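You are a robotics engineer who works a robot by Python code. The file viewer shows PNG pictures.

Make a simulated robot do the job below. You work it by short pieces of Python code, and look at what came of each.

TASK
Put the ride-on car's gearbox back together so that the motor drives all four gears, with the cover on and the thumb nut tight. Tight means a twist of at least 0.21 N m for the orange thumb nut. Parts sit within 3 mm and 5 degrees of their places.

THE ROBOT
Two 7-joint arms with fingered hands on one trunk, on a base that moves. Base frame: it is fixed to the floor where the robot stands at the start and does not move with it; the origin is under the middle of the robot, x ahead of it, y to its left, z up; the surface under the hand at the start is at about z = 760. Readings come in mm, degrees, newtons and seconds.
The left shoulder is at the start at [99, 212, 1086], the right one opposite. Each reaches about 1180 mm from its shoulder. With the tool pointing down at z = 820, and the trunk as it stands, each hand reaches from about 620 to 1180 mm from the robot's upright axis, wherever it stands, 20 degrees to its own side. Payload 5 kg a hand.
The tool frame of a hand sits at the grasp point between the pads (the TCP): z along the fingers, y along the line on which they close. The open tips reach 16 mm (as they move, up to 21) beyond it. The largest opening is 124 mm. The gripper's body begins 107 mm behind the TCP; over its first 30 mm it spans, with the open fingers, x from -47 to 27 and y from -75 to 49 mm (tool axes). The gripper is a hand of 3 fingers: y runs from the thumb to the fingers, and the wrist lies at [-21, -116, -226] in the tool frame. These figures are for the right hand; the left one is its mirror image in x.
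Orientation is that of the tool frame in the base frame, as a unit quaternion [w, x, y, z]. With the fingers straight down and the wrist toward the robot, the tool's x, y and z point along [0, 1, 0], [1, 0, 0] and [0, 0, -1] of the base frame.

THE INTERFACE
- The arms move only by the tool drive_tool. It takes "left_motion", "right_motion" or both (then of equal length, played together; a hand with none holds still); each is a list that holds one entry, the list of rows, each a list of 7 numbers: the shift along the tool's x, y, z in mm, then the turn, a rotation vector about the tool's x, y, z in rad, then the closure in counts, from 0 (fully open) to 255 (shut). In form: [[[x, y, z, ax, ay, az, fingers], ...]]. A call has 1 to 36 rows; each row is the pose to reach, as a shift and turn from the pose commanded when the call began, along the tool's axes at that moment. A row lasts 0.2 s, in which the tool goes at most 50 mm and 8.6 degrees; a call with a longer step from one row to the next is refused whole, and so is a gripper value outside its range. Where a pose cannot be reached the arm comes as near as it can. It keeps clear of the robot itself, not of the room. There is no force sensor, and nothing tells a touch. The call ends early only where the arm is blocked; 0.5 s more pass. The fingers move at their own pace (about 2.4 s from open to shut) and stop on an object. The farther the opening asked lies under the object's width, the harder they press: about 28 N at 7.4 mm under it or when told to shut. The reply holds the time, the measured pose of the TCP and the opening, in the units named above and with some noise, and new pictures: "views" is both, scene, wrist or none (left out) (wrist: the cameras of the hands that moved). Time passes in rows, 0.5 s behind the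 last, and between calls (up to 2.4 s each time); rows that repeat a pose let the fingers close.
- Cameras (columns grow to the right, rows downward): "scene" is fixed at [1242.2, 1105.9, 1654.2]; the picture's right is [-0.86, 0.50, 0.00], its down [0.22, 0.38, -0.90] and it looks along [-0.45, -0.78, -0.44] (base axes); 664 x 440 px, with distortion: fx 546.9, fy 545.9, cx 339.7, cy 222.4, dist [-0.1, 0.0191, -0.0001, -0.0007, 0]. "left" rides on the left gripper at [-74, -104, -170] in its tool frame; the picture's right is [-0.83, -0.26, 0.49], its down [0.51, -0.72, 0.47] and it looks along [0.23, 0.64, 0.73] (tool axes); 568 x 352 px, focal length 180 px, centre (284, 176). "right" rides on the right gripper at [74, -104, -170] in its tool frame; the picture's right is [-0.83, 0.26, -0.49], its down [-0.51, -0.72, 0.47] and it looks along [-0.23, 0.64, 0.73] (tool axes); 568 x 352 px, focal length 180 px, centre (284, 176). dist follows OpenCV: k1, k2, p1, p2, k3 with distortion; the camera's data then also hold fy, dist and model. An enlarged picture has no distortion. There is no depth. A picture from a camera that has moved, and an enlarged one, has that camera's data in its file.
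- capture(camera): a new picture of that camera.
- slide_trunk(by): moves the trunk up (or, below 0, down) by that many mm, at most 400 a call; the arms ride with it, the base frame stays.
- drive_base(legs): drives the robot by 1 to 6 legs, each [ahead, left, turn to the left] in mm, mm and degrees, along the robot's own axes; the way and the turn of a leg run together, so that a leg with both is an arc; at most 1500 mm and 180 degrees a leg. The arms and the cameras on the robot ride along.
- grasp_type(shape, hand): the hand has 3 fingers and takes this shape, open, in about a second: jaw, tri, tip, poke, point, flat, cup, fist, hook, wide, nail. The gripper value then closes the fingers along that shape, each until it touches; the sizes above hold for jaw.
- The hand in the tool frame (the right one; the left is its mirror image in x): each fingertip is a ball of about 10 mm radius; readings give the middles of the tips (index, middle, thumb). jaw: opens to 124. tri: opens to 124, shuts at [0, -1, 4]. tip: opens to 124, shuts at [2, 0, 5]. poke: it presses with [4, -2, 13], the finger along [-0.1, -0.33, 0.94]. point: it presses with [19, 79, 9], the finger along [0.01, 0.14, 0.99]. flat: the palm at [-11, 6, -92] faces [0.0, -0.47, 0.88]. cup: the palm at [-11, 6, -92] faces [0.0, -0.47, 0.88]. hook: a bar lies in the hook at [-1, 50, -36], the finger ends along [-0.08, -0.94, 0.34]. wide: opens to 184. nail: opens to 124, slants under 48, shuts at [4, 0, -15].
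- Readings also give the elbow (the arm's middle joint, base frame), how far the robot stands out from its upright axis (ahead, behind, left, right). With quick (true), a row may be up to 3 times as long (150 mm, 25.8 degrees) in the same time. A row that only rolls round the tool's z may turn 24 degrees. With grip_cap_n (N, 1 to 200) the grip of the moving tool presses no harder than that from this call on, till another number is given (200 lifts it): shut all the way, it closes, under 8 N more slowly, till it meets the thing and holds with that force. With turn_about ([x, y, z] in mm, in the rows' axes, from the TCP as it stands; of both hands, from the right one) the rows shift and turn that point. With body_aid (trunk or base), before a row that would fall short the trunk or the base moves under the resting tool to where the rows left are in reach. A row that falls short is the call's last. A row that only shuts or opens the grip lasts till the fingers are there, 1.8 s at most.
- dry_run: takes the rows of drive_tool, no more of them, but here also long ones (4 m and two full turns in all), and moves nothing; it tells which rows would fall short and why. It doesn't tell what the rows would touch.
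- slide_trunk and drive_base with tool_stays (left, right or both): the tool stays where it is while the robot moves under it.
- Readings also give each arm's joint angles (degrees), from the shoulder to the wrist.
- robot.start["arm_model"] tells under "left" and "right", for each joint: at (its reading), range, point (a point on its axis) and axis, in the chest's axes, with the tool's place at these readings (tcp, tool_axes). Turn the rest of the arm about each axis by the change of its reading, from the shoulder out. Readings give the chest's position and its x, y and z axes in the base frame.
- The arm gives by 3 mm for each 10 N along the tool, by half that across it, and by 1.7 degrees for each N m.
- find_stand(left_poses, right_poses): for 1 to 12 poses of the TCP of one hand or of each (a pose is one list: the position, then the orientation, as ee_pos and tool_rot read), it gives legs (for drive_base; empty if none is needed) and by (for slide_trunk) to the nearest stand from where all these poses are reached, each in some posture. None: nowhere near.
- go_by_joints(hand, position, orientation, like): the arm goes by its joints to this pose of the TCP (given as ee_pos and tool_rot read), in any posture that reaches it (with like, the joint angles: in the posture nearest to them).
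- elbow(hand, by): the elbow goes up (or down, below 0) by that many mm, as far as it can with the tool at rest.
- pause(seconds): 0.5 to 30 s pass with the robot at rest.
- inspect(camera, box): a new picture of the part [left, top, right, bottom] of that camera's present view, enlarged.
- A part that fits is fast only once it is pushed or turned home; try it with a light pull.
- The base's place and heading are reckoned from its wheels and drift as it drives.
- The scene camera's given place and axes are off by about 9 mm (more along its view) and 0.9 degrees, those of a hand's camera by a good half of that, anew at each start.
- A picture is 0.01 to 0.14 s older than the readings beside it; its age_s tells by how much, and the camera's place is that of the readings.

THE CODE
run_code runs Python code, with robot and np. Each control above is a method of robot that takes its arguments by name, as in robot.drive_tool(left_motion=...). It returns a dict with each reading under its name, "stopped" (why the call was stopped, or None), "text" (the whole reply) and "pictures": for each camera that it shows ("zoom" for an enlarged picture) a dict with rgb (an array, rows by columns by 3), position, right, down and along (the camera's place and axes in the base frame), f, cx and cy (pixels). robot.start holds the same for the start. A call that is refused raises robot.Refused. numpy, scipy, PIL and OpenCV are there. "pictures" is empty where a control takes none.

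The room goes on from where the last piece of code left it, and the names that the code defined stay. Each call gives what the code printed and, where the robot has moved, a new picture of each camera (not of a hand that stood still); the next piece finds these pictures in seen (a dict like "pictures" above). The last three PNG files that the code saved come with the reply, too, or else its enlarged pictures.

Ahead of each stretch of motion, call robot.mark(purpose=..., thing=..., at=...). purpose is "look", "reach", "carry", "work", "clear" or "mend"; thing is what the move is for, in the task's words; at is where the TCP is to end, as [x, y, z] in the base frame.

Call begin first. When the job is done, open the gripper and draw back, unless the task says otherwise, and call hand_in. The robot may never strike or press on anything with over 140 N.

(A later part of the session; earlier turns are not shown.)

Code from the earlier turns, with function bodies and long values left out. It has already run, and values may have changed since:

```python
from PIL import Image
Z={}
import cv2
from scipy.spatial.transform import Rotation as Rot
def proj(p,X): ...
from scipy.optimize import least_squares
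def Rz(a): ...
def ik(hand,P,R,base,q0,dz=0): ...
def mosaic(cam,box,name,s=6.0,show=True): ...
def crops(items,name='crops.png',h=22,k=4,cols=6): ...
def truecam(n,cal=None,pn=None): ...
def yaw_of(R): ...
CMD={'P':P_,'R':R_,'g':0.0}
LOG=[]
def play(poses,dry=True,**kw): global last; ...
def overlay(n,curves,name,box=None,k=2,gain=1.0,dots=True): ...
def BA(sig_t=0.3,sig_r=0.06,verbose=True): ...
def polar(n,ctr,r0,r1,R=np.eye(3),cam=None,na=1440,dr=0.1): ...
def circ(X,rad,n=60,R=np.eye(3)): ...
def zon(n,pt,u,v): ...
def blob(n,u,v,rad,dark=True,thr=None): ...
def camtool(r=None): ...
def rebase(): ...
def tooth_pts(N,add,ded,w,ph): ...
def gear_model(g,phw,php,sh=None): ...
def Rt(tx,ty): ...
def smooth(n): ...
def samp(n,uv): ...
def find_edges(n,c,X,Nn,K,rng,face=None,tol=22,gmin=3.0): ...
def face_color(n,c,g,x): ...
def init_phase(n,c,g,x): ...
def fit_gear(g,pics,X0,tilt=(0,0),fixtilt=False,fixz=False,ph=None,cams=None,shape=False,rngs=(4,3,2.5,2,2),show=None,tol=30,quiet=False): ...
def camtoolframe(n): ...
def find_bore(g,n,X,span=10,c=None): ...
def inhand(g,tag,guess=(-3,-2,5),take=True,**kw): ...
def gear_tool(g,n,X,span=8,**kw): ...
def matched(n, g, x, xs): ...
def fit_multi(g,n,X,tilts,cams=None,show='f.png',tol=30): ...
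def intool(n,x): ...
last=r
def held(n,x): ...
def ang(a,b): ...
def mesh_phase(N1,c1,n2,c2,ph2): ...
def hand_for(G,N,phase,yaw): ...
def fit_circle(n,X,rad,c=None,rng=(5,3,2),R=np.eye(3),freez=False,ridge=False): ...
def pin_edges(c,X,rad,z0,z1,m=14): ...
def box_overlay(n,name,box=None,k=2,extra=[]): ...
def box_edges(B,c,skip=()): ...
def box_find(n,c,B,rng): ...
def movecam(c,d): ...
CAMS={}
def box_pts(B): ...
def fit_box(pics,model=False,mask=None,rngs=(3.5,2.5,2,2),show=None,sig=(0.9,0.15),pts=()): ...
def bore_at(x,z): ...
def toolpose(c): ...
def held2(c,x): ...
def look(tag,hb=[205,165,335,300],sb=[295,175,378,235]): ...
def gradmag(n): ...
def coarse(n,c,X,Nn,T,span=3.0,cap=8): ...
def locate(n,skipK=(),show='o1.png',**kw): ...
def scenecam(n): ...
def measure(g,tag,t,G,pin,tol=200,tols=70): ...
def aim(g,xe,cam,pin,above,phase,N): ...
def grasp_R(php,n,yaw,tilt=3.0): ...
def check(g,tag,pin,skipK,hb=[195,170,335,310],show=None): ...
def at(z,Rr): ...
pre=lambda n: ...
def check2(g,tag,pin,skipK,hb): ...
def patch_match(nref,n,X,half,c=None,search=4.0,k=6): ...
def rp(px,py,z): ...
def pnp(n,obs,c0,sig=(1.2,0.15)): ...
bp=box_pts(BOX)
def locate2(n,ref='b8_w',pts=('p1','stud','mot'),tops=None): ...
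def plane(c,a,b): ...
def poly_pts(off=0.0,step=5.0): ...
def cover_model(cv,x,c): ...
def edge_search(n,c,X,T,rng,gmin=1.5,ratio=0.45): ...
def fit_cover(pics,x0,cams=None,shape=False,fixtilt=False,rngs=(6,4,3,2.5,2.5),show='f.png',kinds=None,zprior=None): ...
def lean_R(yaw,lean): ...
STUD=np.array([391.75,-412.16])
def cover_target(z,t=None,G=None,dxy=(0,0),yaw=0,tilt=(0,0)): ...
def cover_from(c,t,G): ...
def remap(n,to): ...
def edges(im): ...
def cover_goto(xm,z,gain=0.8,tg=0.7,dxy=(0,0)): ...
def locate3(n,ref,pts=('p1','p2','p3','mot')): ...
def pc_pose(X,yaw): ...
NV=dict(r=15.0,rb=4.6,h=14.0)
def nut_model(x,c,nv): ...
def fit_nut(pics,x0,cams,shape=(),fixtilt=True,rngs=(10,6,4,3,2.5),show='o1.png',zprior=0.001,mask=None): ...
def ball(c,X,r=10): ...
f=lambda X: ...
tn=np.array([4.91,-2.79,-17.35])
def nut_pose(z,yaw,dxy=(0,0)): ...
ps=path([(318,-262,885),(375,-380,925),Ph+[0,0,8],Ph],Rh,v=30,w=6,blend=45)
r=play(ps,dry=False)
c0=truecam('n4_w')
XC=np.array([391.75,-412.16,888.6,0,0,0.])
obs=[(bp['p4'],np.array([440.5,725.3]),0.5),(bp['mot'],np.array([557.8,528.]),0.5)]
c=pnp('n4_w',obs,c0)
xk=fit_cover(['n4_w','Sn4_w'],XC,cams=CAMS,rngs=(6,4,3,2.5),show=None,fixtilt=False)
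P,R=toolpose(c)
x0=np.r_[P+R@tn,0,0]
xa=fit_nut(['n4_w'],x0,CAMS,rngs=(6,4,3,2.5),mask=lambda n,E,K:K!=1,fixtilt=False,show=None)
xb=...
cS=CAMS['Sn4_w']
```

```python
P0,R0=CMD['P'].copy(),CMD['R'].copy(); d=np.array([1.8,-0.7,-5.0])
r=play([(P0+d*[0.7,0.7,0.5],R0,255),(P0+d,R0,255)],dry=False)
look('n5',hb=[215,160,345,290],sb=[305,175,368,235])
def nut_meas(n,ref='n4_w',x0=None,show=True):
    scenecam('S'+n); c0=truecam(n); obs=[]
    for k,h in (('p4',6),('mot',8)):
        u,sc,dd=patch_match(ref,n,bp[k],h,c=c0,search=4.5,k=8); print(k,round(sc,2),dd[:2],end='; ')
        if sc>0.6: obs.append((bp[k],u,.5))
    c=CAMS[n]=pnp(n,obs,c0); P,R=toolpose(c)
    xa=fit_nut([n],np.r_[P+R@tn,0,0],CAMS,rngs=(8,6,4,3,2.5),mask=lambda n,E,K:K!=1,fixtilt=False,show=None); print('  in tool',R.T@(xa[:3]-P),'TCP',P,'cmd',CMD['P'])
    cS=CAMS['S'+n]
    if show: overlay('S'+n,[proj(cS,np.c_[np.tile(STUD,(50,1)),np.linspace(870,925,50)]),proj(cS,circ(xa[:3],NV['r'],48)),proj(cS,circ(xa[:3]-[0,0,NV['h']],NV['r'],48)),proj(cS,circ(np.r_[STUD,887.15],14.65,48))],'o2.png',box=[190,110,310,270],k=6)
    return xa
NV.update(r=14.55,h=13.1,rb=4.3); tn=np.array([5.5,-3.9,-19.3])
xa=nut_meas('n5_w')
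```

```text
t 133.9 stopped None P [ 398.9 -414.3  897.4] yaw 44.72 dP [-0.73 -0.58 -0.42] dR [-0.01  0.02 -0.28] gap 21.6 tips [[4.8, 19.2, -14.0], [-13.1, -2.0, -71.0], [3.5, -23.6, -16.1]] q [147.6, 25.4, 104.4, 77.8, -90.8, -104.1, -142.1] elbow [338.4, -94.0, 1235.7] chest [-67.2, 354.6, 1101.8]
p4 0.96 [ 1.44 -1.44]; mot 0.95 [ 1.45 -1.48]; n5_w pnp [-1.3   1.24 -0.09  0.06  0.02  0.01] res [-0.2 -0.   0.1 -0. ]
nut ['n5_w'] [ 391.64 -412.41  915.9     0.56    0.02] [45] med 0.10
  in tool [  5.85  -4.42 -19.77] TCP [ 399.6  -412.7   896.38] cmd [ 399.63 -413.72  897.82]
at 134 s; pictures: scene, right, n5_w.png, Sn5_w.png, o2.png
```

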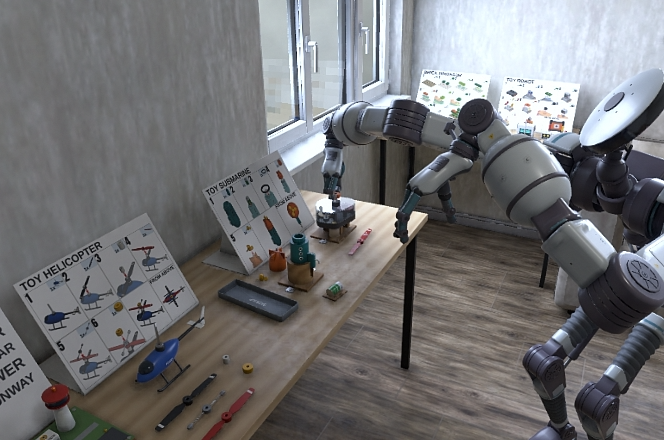

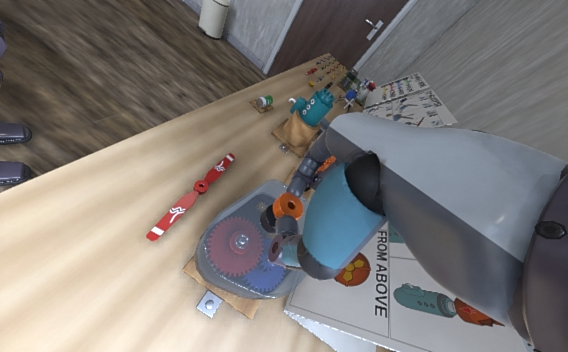

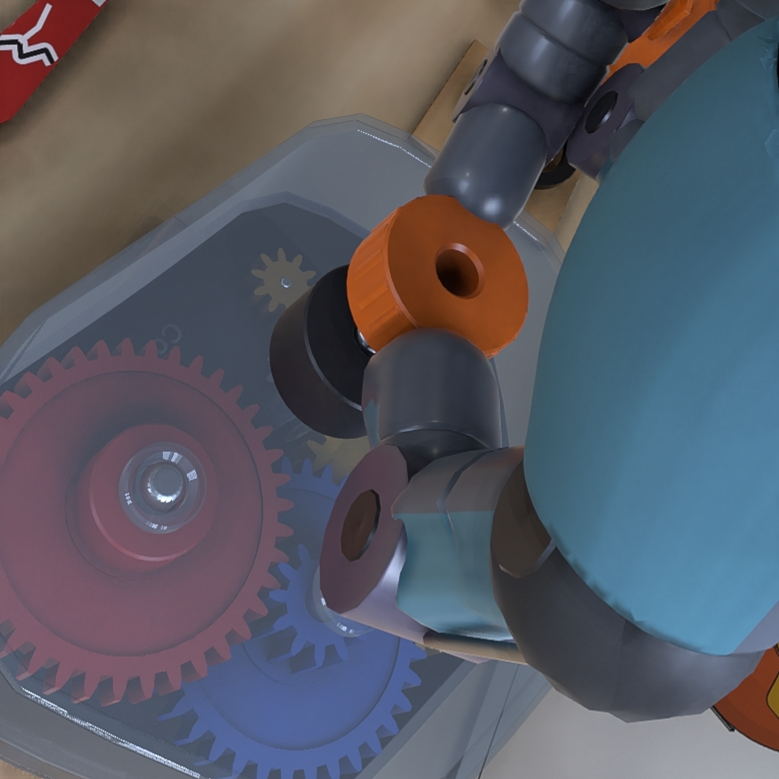

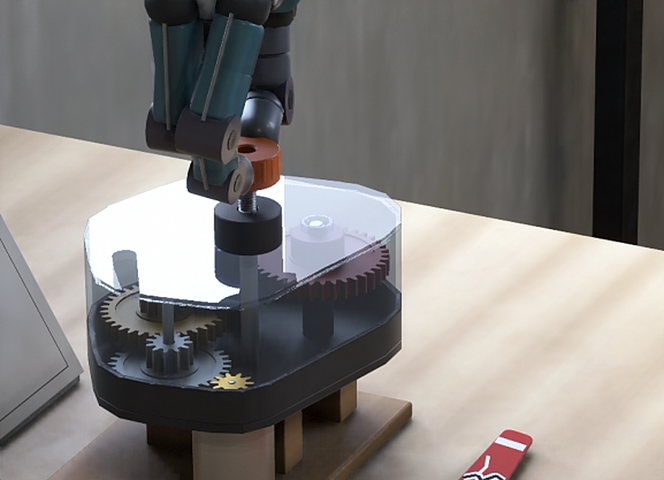

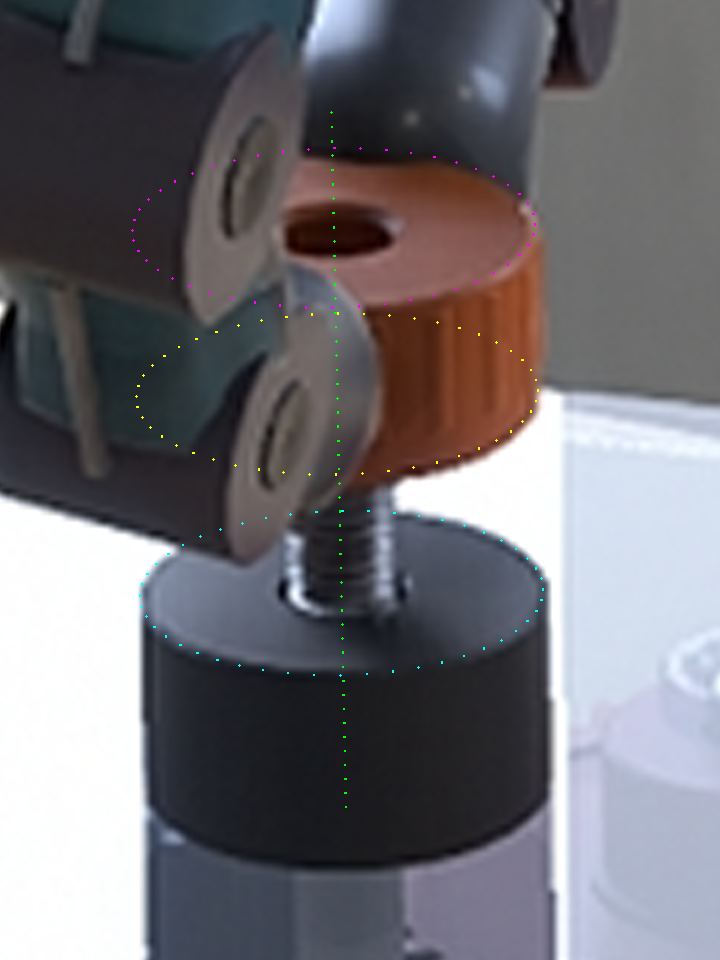

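```python
P0,R0=CMD['P'].copy(),CMD['R'].copy()
r=play([(P0+[0.1,0,-3],R0,255),(P0+[0.1,0,-6.5],R0,255)],dry=False)
mosaic('right',[215,160,345,290],'n6_w',show=False); mosaic('scene',[305,175,368,235],'Sn6_w',s=8,show=False)
xa=nut_meas('n6_w')
```

```text
t 134.5 stopped None P [ 399.  -414.6  892.6] yaw 44.72 dP [-0.73 -0.88  1.28] dR [-0.06 -0.09 -0.29] gap 22.5 tips [[4.8, 19.2, -14.0], [-13.1, -2.0, -71.0], [2.6, -24.0, -16.8]] q [147.2, 25.4, 104.6, 77.9, -90.6, -103.9, -142.3] elbow [339.3, -96.5, 1234.7] chest [-68.0, 354.4, 1102.7]
p4 0.97 [ 1.53 -2.07]; mot 0.91 [ 1.99 -1.98]; n6_w pnp [-0.72  1.95 -0.76  0.04  0.12  0.06] res [ 0.1 -0.1 -0.2  0.1]
nut ['n6_w'] [ 391.32 -411.91  912.98   -0.41   -0.07] [44] med 0.10
  in tool [  5.65  -4.24 -20.51] TCP [ 399.04 -412.19  892.71] cmd [ 399.73 -413.72  891.32]
at 135 s; pictures: scene, right, o2.png
```

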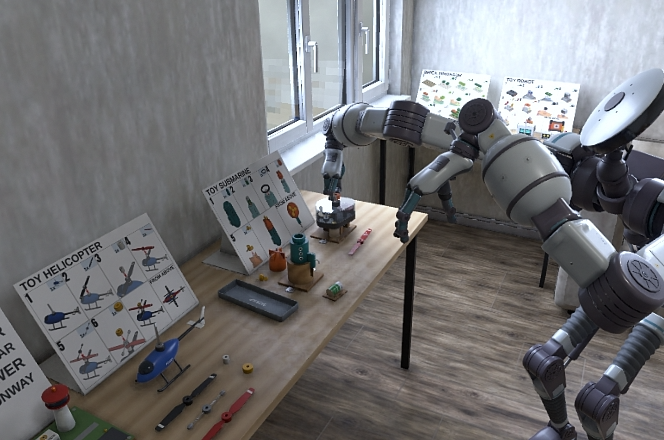

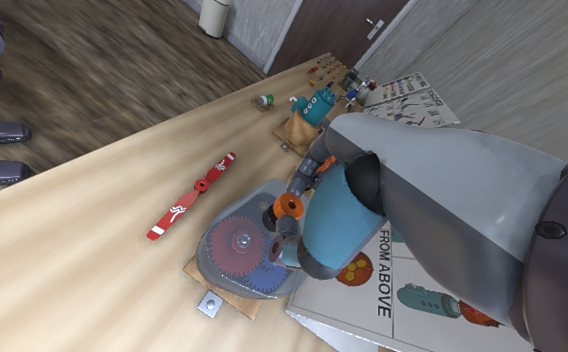

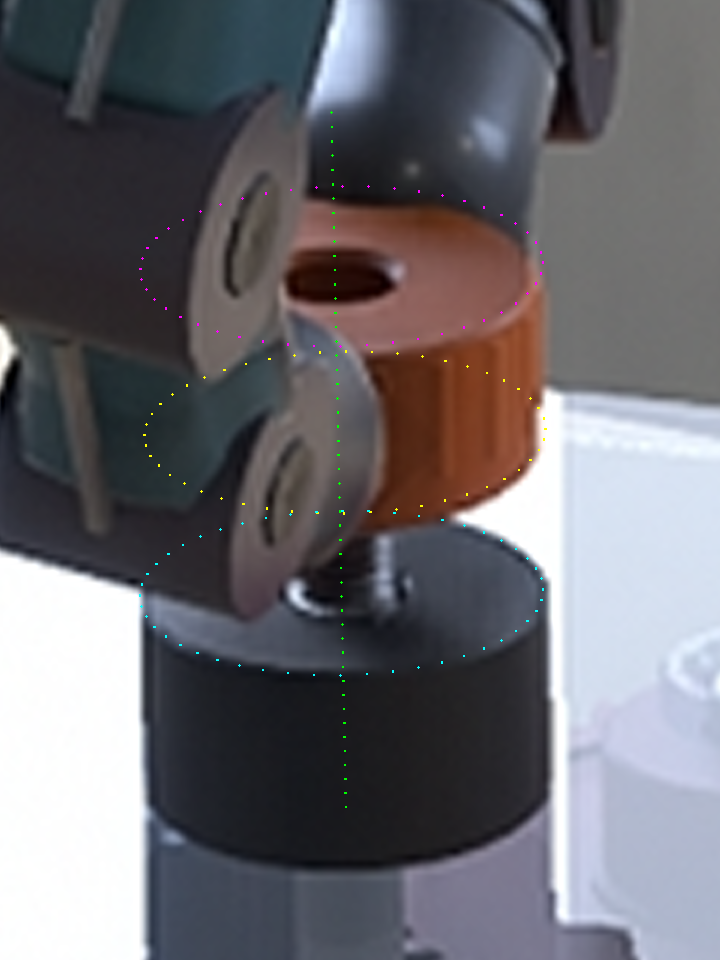

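```python
def rows_for(poses):
    P0,R0=CMD['P'],CMD['R']; out=[]; prev=np.zeros(3)
    for P,R,g in poses:
        rv=Rot.from_matrix(R0.T@R).as_rotvec(); a=np.linalg.norm(rv)
        if a>1e-6:
            alt=rv*(a-2*np.pi)/a
            if np.linalg.norm(alt-prev)<np.linalg.norm(rv-prev): rv=alt
        prev=rv; out.append([float(v) for v in np.r_[R0.T@(P-P0),rv,g]])
    return out
tn=np.array([5.4,-3.7,-19.6])
def stroke(deg,dz=0,dxy=(0,0),g=None,w=8.2,t=None):
    """turn about the vertical through the held nut; deg<0 is clockwise from above"""
    t=tn if t is None else t; g=CMD['g'] if g is None else g
    A=CMD['P']+CMD['R']@t; n=int(np.ceil(abs(deg)/w+1.0)); wt=np.ones(n); wt[[0,-1]]=0.5; T=np.cumsum(wt)/wt.sum(); out=[]
    for s in T:
        R=Rz(deg*s)@CMD['R']; out.append((A+np.r_[np.array(dxy)*s,dz*s]-R@t,R,g))
    return out
ps=stroke(-105,dz=-0.5,dxy=(0.3,0.6))
robot.mark(purpose='work',thing='orange thumb nut',at=[float(v) for v in ps[-1][0]])
r=play(ps,dry=True)
look('n7',hb=[200,140,345,290],sb=[305,175,368,235])
```

```text
dry: every row is in reach
right fingertips at the last pose, as now bent (base frame): [[405.0, -433.0, 904.0], [377.0, -420.0, 960.0], [381.0, -396.0, 905.0]]
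t 137.7 stopped None P [ 390.8 -418.7  888.9] yaw -60.56 dP [ 0.24  0.73 -1.92] dR [-0.2   0.02 -0.57] gap 21.7 tips [[4.8, 19.2, -14.0], [-13.1, -2.0, -71.0], [3.0, -23.9, -16.3]] q [147.3, 2.1, 104.2, 110.5, -65.9, -46.7, -68.7] elbow [396.5, 91.5, 1253.9] chest [-66.6, 355.2, 1101.6]
at 138 s; pictures: scene, right, n7_w.png, Sn7_w.png
```

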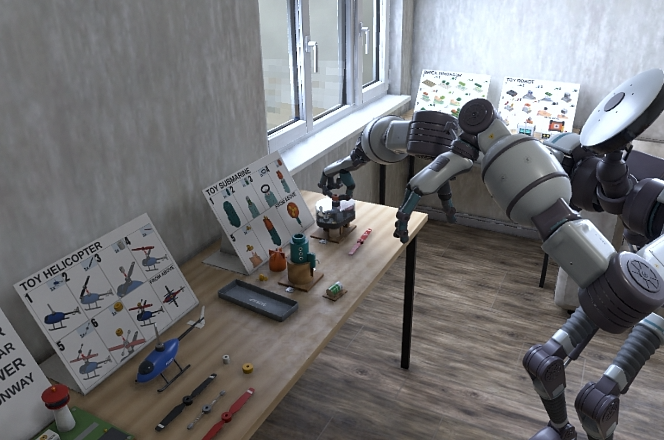

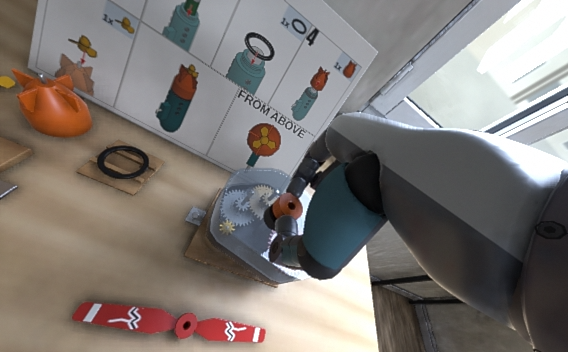

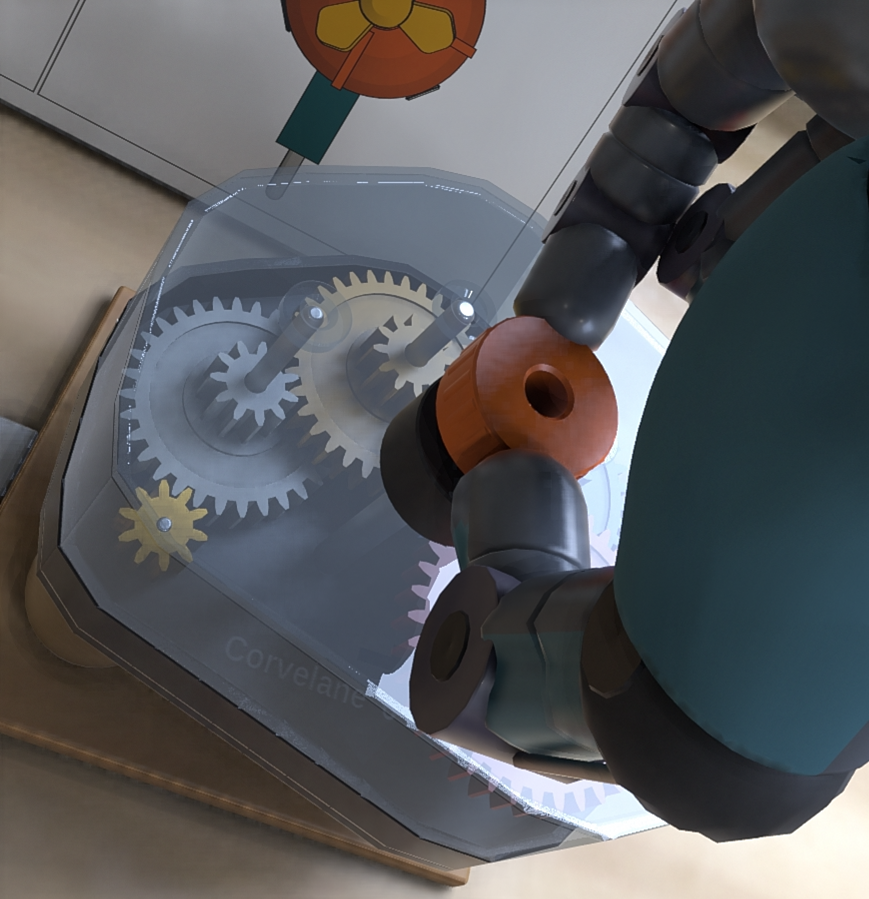

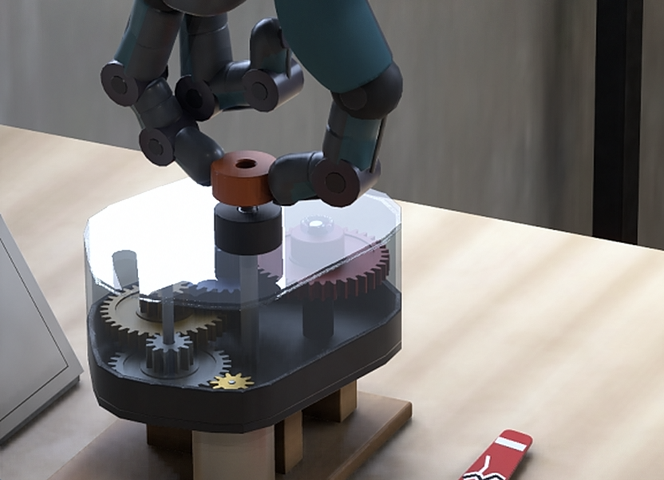

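```python
def nut_scene(n,z0,show='o2.png'):
    """height of the nut on the stud axis from the scene camera"""
    cS=scenecam(n); d=cS['position'][:2]-STUD; d/=np.linalg.norm(d); s_=np.array([-d[1],d[0]])
    x=np.array([0.,z0]); 
    xf=lambda x:np.r_[STUD+s_*x[0],x[1],0,0]
    for rng in (8,5,3,2):
        X,T,K,vis=nut_model(xf(x),cS,NV); E,n2,ok=edge_search(n,cS,X,T,rng); ok&=vis
        x=least_squares(lambda x:np.sum((proj(cS,nut_model(xf(x),cS,NV)[0][ok])-E[ok])*n2[ok],1),x,loss='cauchy',f_scale=0.5).x
    u=proj(cS,nut_model(xf(x),cS,NV)[0]); o=proj(cS,np.r_[STUD,895])
    if show: overlay(n,[u[ok],u[~ok],proj(cS,np.c_[np.tile(STUD,(50,1)),np.linspace(870,925,50)]),proj(cS,circ(np.r_[STUD,887.4],14.65,48))],show,box=[o[0]-60,o[1]-70,o[0]+60,o[1]+70],k=7)
    print(n,'side %.2f top z %.2f'%tuple(x),int(ok.sum())); return x
NV.update(r=14.7,h=13.3,rb=4.35)
nut_scene('Sn5_w',915.5,None); nut_scene('Sn6_w',911.5,None); nut_scene('Sn7_w',908.5)
c=locate3('n7_w','c7_w',pts=('p1','p2','mot')); P,R=toolpose(c)
xa=fit_nut(['n7_w'],np.r_[P+R@tn,0,0],CAMS,rngs=(8,6,4,3,2.5),mask=lambda n,E,K:K!=1,fixtilt=False,show=None); print('  in tool',R.T@(xa[:3]-P),'TCP',P,'cmd',CMD['P'])
def side_by_side(names,box=(272,188,308,224),k=2.6,name='o1.png',gain=1.3):
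    out=[]
    for n in names:
        p=Z[n]; s=p['f']/180; l=p['cx']+(box[0]-284)*s; t=p['cy']+(box[1]-176)*s; M=np.array([[k*6/s,0,-k*6/s*l],[0,k*6/s,-k*6/s*t]])
        a=cv2.warpAffine(p['rgb'],M,(int((box[2]-box[0])*6*k),int((box[3]-box[1])*6*k)),flags=cv2.INTER_CUBIC); out.append((255*(a/255.)**(1/gain)).astype(np.uint8))
    Image.fromarray(np.hstack(out)).save(name)
side_by_side(['n5_w','n6_w','n7_w'],box=(270,188,306,224))
```

```text
Sn5_w side -0.34 top z 915.46 51
Sn6_w side -0.38 top z 911.78 43
Sn7_w side -0.31 top z 908.43 72
p1 0.51 [-0.22  1.66]; p2 0.72 [0.08 1.78]; mot 0.47 [0.12 1.12]; Corv 0.58 [0.7  0.97]; lane 0.19 [4.   3.33]; 6V 0.16 [-0.64 -2.17]; 
n7_w pnp [-0.14 -0.82  0.67 -0.07  0.   -0.01] res [ 0.1 -0. ]
nut ['n7_w'] [ 392.57 -412.83  908.25    0.3     0.12] [40] med 0.08
  in tool [  5.2   -3.52 -18.19] TCP [ 390.24 -419.32  890.29] cmd [ 390.56 -419.43  890.82]
at 138 s; pictures: o2.png, o1.png
```

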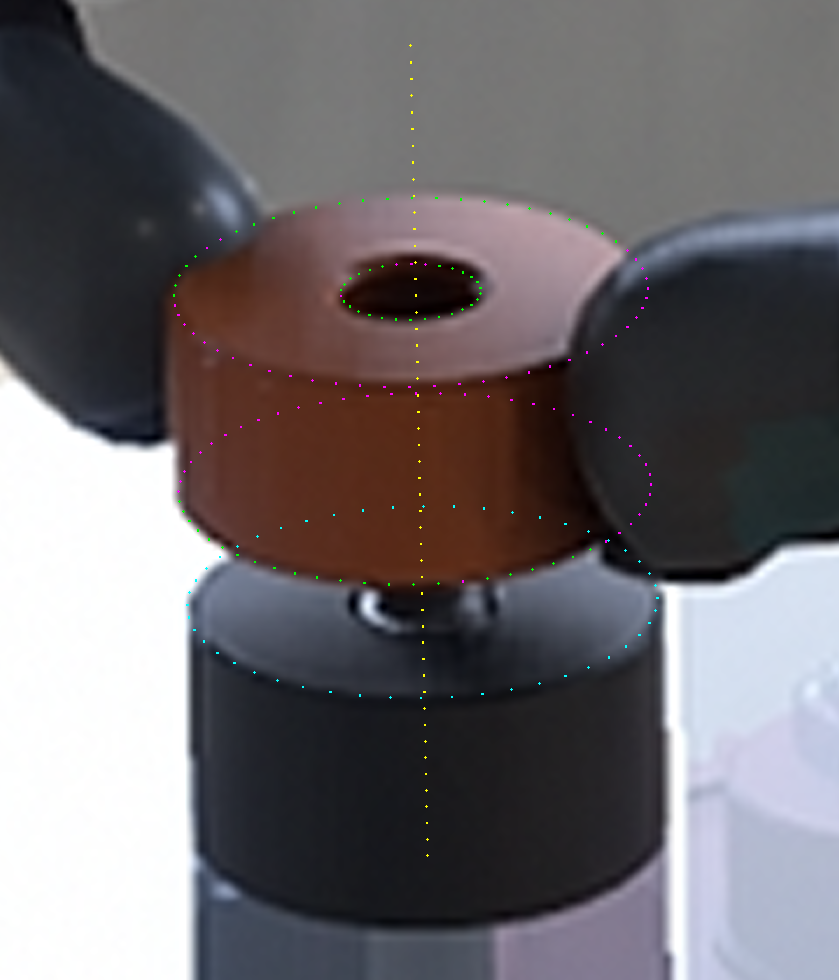

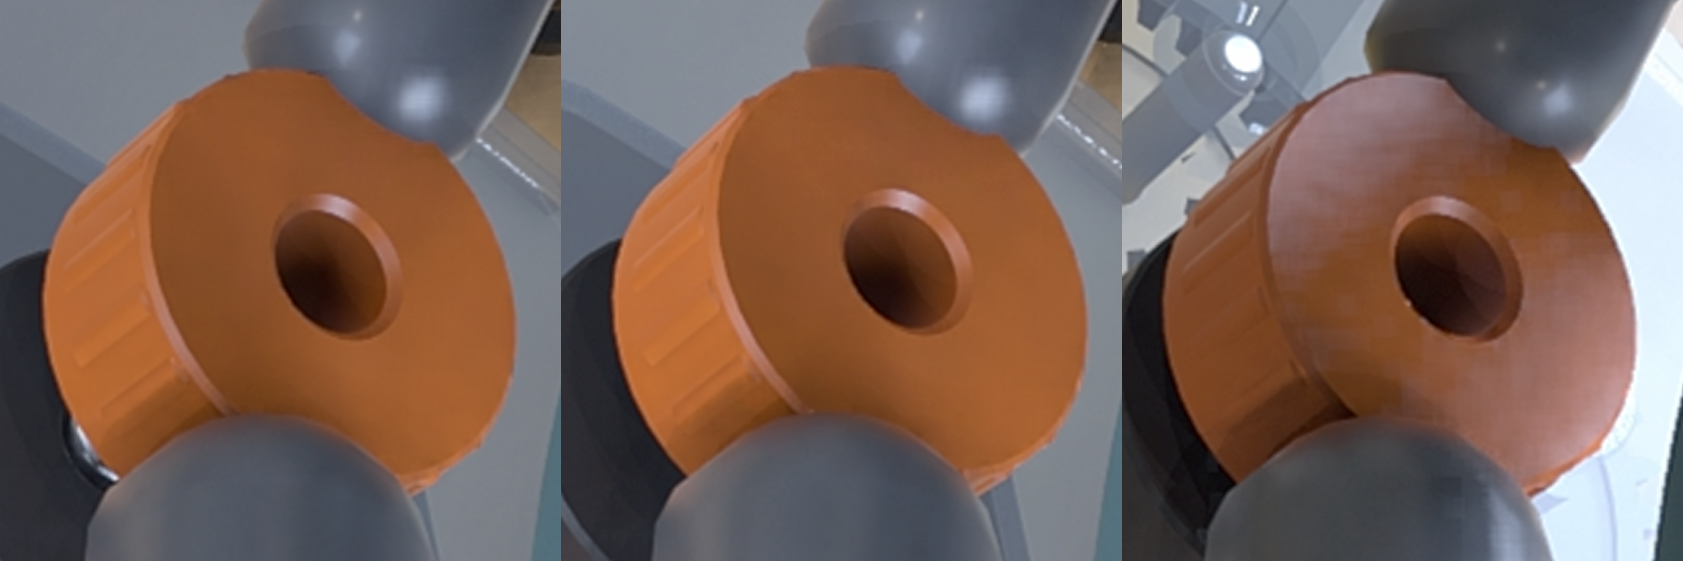

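```python
for deg in (-150,-175,-190):
    print(deg,robot.dry_run(right_motion=[rows_for(stroke(deg,dz=-5))])['text'][:260])
qq=np.array([147.3, 2.1, 104.2, 110.5, -65.9, -46.7, -68.7])
for yaw in (-90,-120,-150,-180,-210,-235,-250):
    P,R=pc_pose(np.r_[STUD,900],yaw); qq,err,mar,elb=ik('right',P,R,(-149,354,0),qq); print('stud',yaw,qq.round(),round(err,1),round(mar),elb.round())
print(last["right joints allow a turn about the tool's z of"], last['left_ee_pos'], last['left_elbow'])
```

```text
-150 every row is in reach
right fingertips at the last pose, as now bent (base frame): [[373.0, -400.0, 899.0], [404.0, -397.0, 955.0], [412.0, -420.0, 899.0]]
-175 every row is in reach
right fingertips at the last pose, as now bent (base frame): [[380.0, -392.0, 899.0], [409.0, -402.0, 955.0], [407.0, -427.0, 899.0]]
-190 every row is in reach
right fingertips at the last pose, as now bent (base frame): [[386.0, -390.0, 899.0], [411.0, -407.0, 955.0], [402.0, -430.0, 899.0]]
stud -90 [130.  -5.  91. 108. -82. -49. -17.] 0.0 18 [ 429.  152. 1117.]
stud -120 [ 131.   -5.   93.  100. -115.  -52.   34.] 0.0 18 [ 429.  151. 1124.]
stud -150 [ 120.    0.   81.   88. -119.  -80.   64.] 0.0 23 [ 426.  106. 1040.]
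stud -180 [ 124.    8.   85.   75. -126.  -99.   93.] 0.0 16 [ 419.   44. 1069.]
stud -210 [ 132.   16.   96.   64. -130. -111.  126.] 0.0 4 [ 397.  -26. 1132.]
stud -235 [ 140.   24.  106.   59. -129. -115.  154.] 0.0 0 [ 365.  -80. 1179.]
stud -250 [ 143.   27.  110.   59. -125. -115.  170.] 0.0 0 [ 348. -103. 1197.]
[200.0, -140.0] [539.8, 261.1, 1116.0] [417.0, 666.5, 1126.2]
at 138 s; pictures: scene
```

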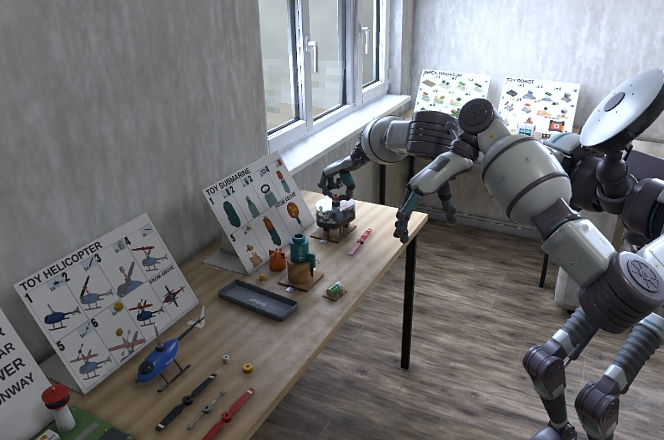

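```python
ps=stroke(-150,dz=-5.2,dxy=(0.4,0.2))
robot.mark(purpose='work',thing='orange thumb nut',at=[float(v) for v in ps[-1][0]])
r=play(ps,dry=False)
look('n8',hb=[200,140,345,290],sb=[305,175,368,235])
nut_scene('Sn8_w',904)
side_by_side(['n5_w','n7_w','n8_w'],box=(270,188,306,224))
```

```text
t 142.2 stopped None P [ 394.  -406.4  886.5] yaw 149.99 dP [ 2.11 -1.    0.88] dR [-0.25  0.51  0.01] gap 21.8 tips [[4.1, 19.3, -14.0], [-13.1, -2.0, -71.0], [3.0, -23.9, -16.3]] q [132.4, 16.2, 96.9, 63.6, -131.1, -110.6, 126.7] elbow [397.7, -25.0, 1141.1] chest [-65.7, 354.2, 1101.9]
Sn8_w side -0.04 top z 905.44 76
at 142 s; pictures: scene, right, Sn8_w.png, o2.png, o1.png
```

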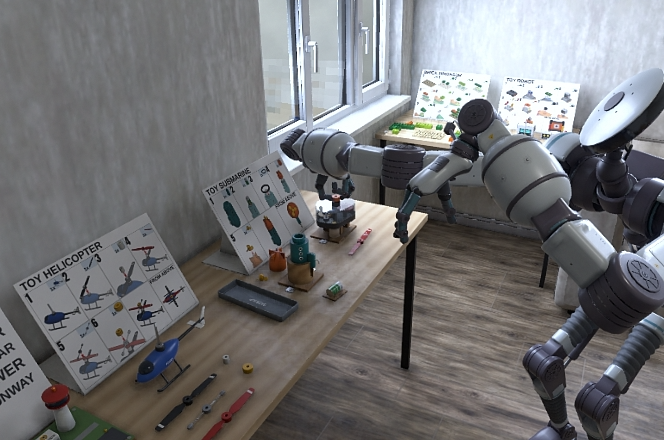

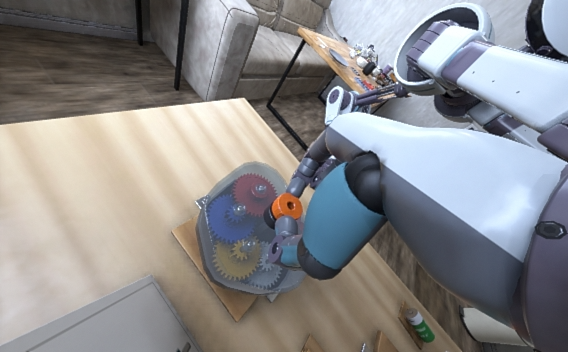

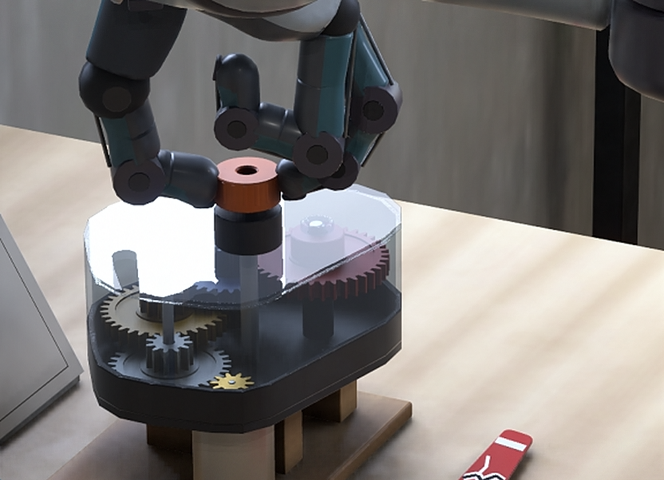

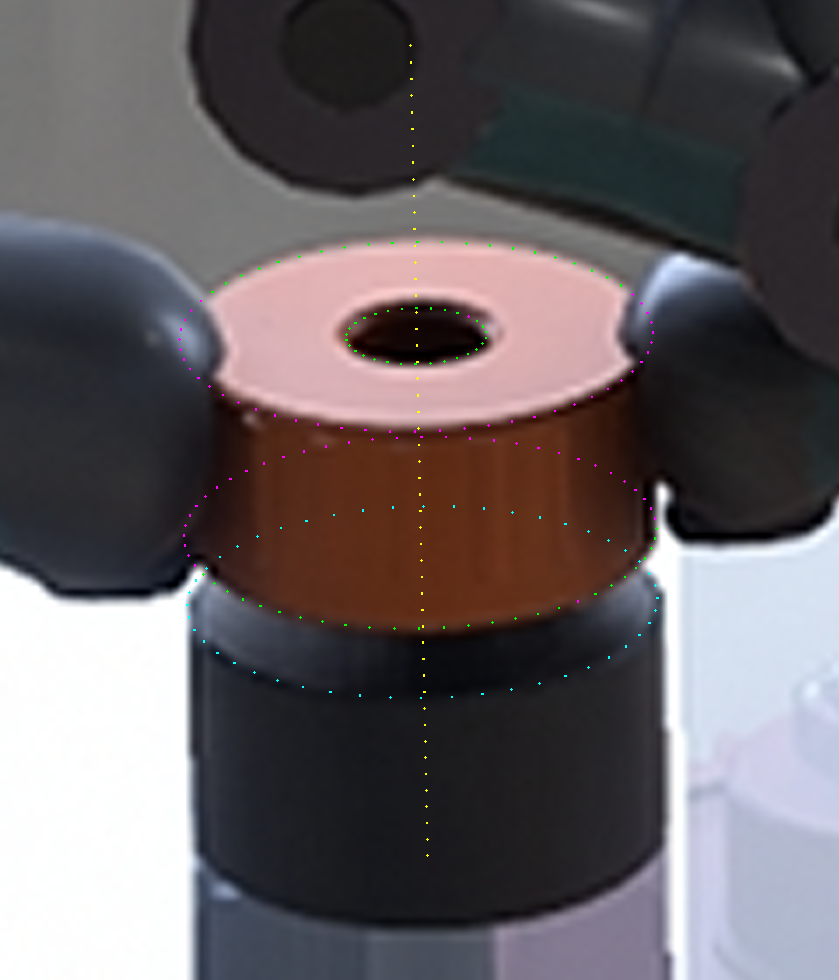

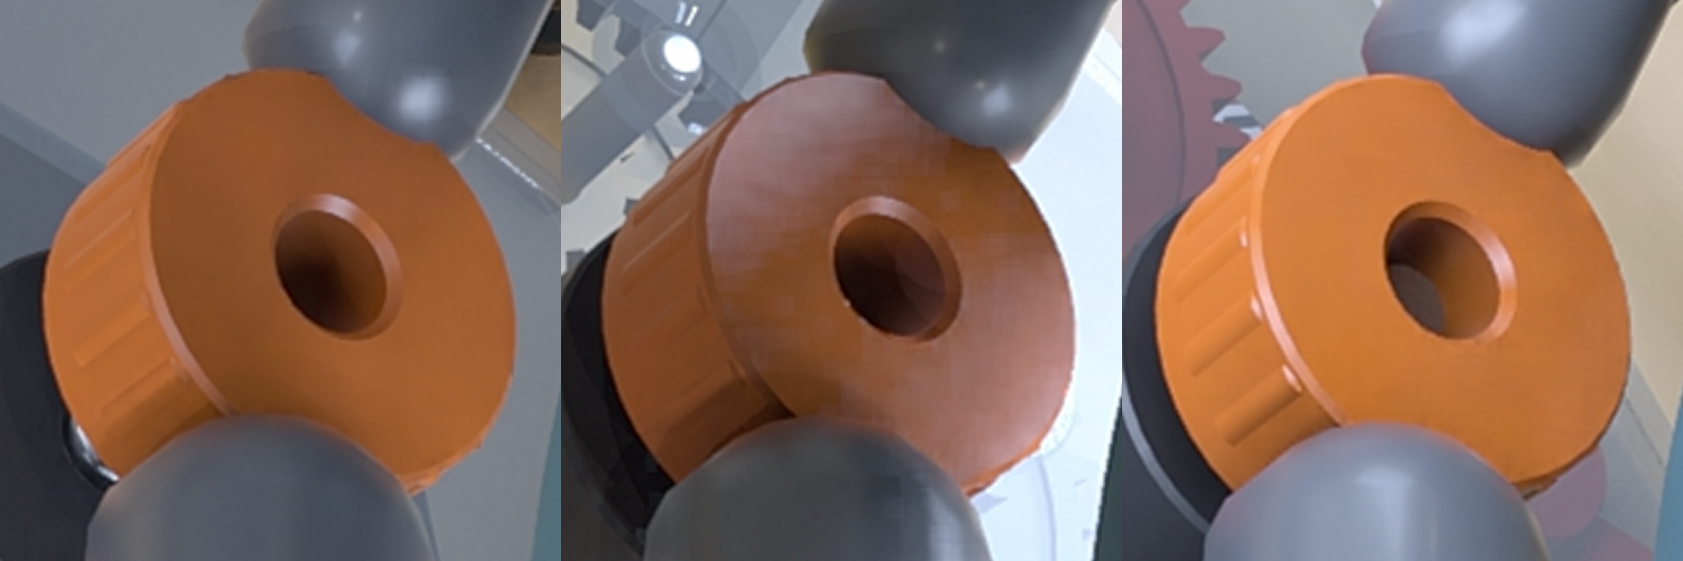

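```python
P0,R0=CMD['P'].copy(),CMD['R'].copy()
r=play([(P0,R0,172)],dry=False)
look('n9',hb=[200,140,345,290],sb=[305,175,368,235])
nut_scene('Sn9_w',904)
side_by_side(['n8_w','n9_w'],box=(262,180,314,232),k=2.4)
```

```text
t 143.6 stopped None P [ 391.4 -404.   884.5] yaw 149.90 dP [-0.49  1.4  -1.12] dR [-0.08  0.21 -0.09] gap 41.0 tips [[4.2, 29.8, -13.8], [-12.6, -4.9, -58.0], [3.0, -32.1, -16.8]] q [132.3, 16.2, 97.0, 63.9, -130.9, -110.5, 126.6] elbow [398.9, -26.9, 1137.5] chest [-66.2, 354.3, 1102.0]
Sn9_w side 0.01 top z 905.39 51
at 144 s; pictures: scene, right, Sn9_w.png, o2.png, o1.png
```

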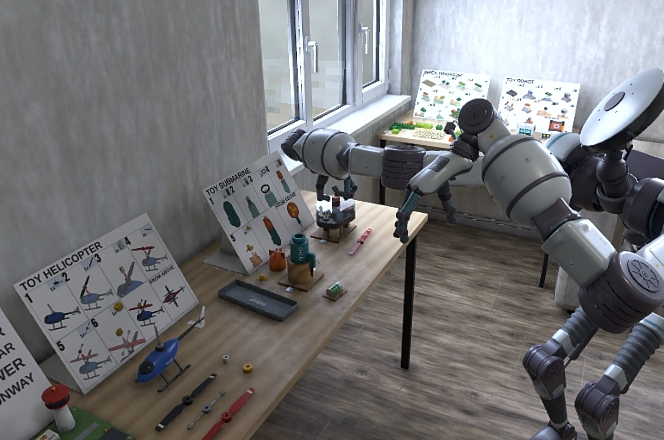

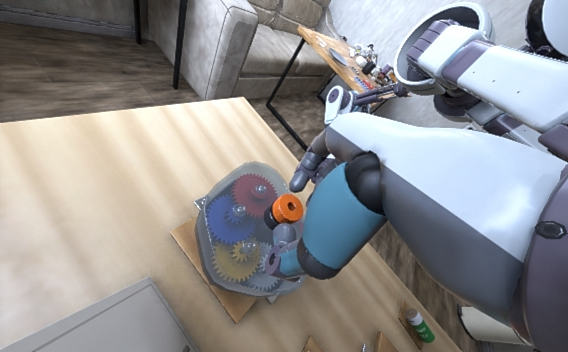

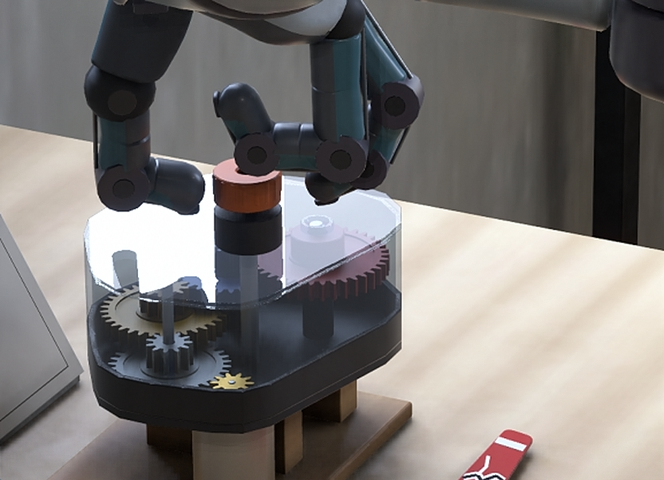

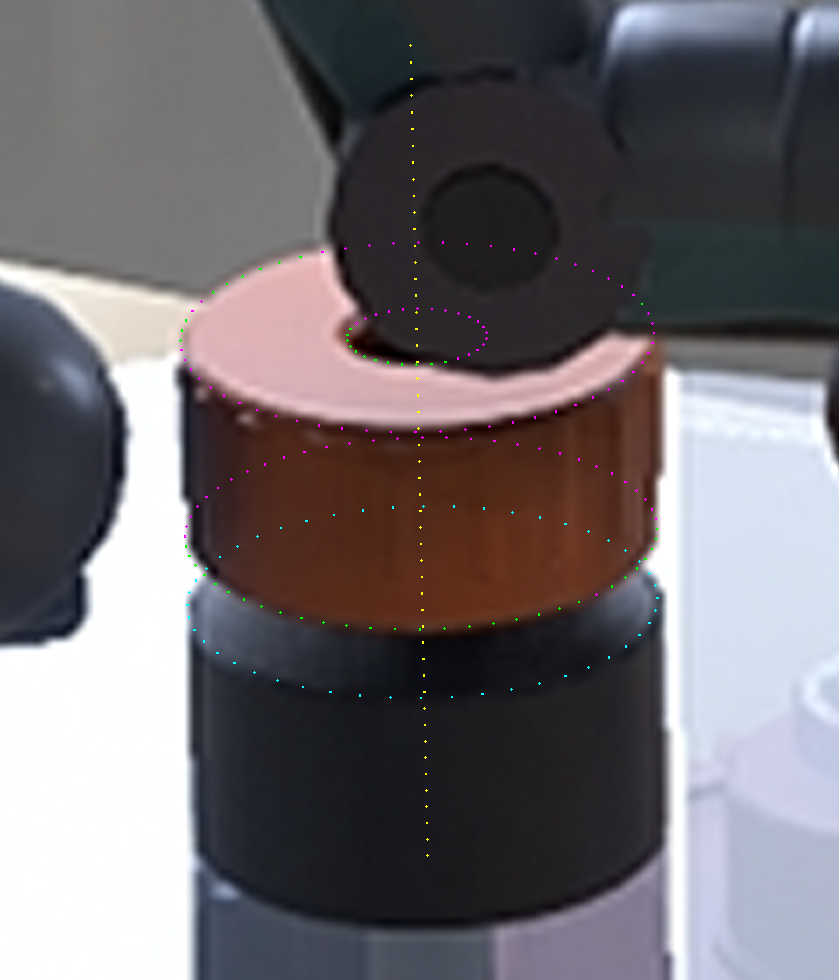

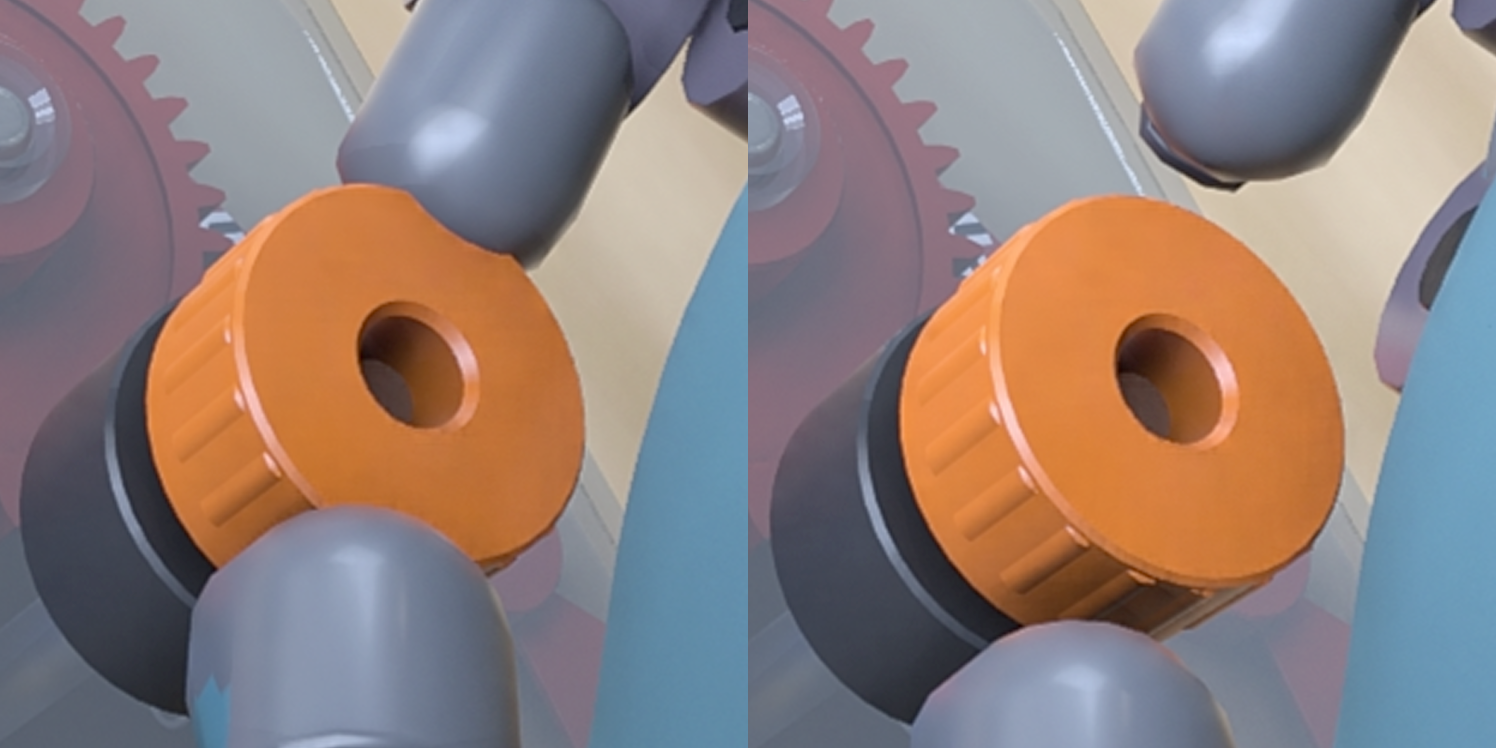

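```python
def nut_in_tool(n,t0=None,show=None):
    c=truecam(n); P,R=toolpose(c); t0=tn if t0 is None else t0
    xa=fit_nut([n],np.r_[P+R@t0,0,0],{n:c},rngs=(14,10,6,4,3,2.5),mask=lambda n,E,K:K!=1,fixtilt=True,show=show); t=R.T@(xa[:3]-P); print('  in tool',t); return t
t5=nut_in_tool('n5_w'); t7=nut_in_tool('n7_w'); t8=nut_in_tool('n8_w'); t9=nut_in_tool('n9_w',np.array([5,-4.5,-20.]))
cms=[l[0] for l in LOG[-5:]]
for nm,t,cm,z in (('n5',t5,cms[0],915.46),('n7',t7,cms[2],908.43),('n8',t8,cms[3],905.44),('n9',t9,cms[4],905.39)):
    print(nm,round(yaw_of(cm['R'])),'e',np.r_[STUD,z]-(cm['P']+cm['R']@t))
```

```text
nut ['n5_w'] [ 394.35 -413.43  914.48    0.      0.  ] [45] med 0.14
  in tool [  5.18  -3.27 -18.18]
nut ['n7_w'] [ 392.73 -411.9   907.32    0.      0.  ] [40] med 0.09
  in tool [  5.17  -3.49 -18.07]
nut ['n8_w'] [ 395.66 -412.7   905.26   -0.     -0.  ] [44] med 0.20
  in tool [  5.76  -4.19 -18.43]
nut ['n9_w'] [ 396.16 -413.89  905.     -0.     -0.  ] [55] med 0.17
  in tool [  5.58  -6.14 -20.36]
n5 45 e [-1.24  0.88 -0.34]
n7 -60 e [-1.07  0.85 -0.26]
n8 150 e [-1.71  0.81  1.63]
n9 150 e [-3.58  1.67 -0.24]
at 144 s; pictures: none, as the robot has not moved
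```

```python
TG=np.array([4.6,-2.7,-19.6])
def e_of(yaw): # where the arm lands against its command, yaw unwrapped from +45 down to -210
    return np.array([np.interp(yaw,[-210,-110,-60,45],v) for v in ([-3.0,-1.5,-1.1,-1.2],[1.4,0.5,0.85,0.9],[-0.3,-0.6,-0.3,-0.3])])
def axis_pose(yaw,z,t=TG): R=grasp_R(0,0,yaw); return np.r_[STUD,z]-e_of(yaw)-R@t,R
def sweep(y0,y1,z0,z1,g,t=TG,w=8.3,blend=3):
    n=int(np.ceil(abs(y1-y0)/w+1.0)); wt=np.ones(n); wt[[0,-1]]=0.5; T=np.cumsum(wt)/wt.sum(); off=CMD['P']-axis_pose(y0,z0,t)[0]; out=[]
    for i,s in enumerate(T):
        P,R=axis_pose(y0+(y1-y0)*s,z0+(z1-z0)*s,t); out.append((P+off*max(0,1-(i+1)/blend),R,g))
    return out
print(np.degrees(Rot.from_matrix(grasp_R(0,0,-210).T@CMD['R']).as_rotvec()))
ps=sweep(-210,45,905.4,905.4,172); print(len(ps), CMD['P']-axis_pose(-210,905.4)[0])
d=robot.dry_run(right_motion=[rows_for(ps)]); print(d['text'])
if 'every row is in reach' in d['text']:
    robot.mark(purpose='reach',thing='orange thumb nut',at=[float(v) for v in ps[-1][0]])
    r=play(ps,dry=False)
    look('n10',hb=[200,140,345,290],sb=[305,175,368,235])
    t10=nut_in_tool('n10_w',TG); nut_scene('Sn10_w',905.4,None)
```

```text
[ 0.  0. -0.]
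32 [-1.94  2.31 -0.65]
every row is in reach
right fingertips at the last pose, as now bent (base frame): [[417.0, -390.0, 900.0], [403.0, -428.0, 942.0], [374.0, -434.0, 899.0]]
t 151.2 stopped None P [ 399.5 -413.   885.1] yaw 44.83 dP [ 0.67  0.68 -1.17] dR [-0.27 -0.   -0.18] gap 40.8 tips [[4.2, 29.8, -13.8], [-13.2, -5.3, -56.3], [3.2, -31.0, -15.9]] q [150.7, 26.6, 108.3, 78.2, -95.1, -99.3, -142.9] elbow [328.2, -98.5, 1254.7] chest [-67.1, 354.0, 1103.7]
nut ['n10_w'] [ 392.04 -414.53  905.01    0.      0.  ] [56] med 0.14
  in tool [  4.53  -3.9  -19.33]
Sn10_w side 0.02 top z 905.43 59
at 151 s; pictures: scene, right, n10_w.png, Sn10_w.png
```

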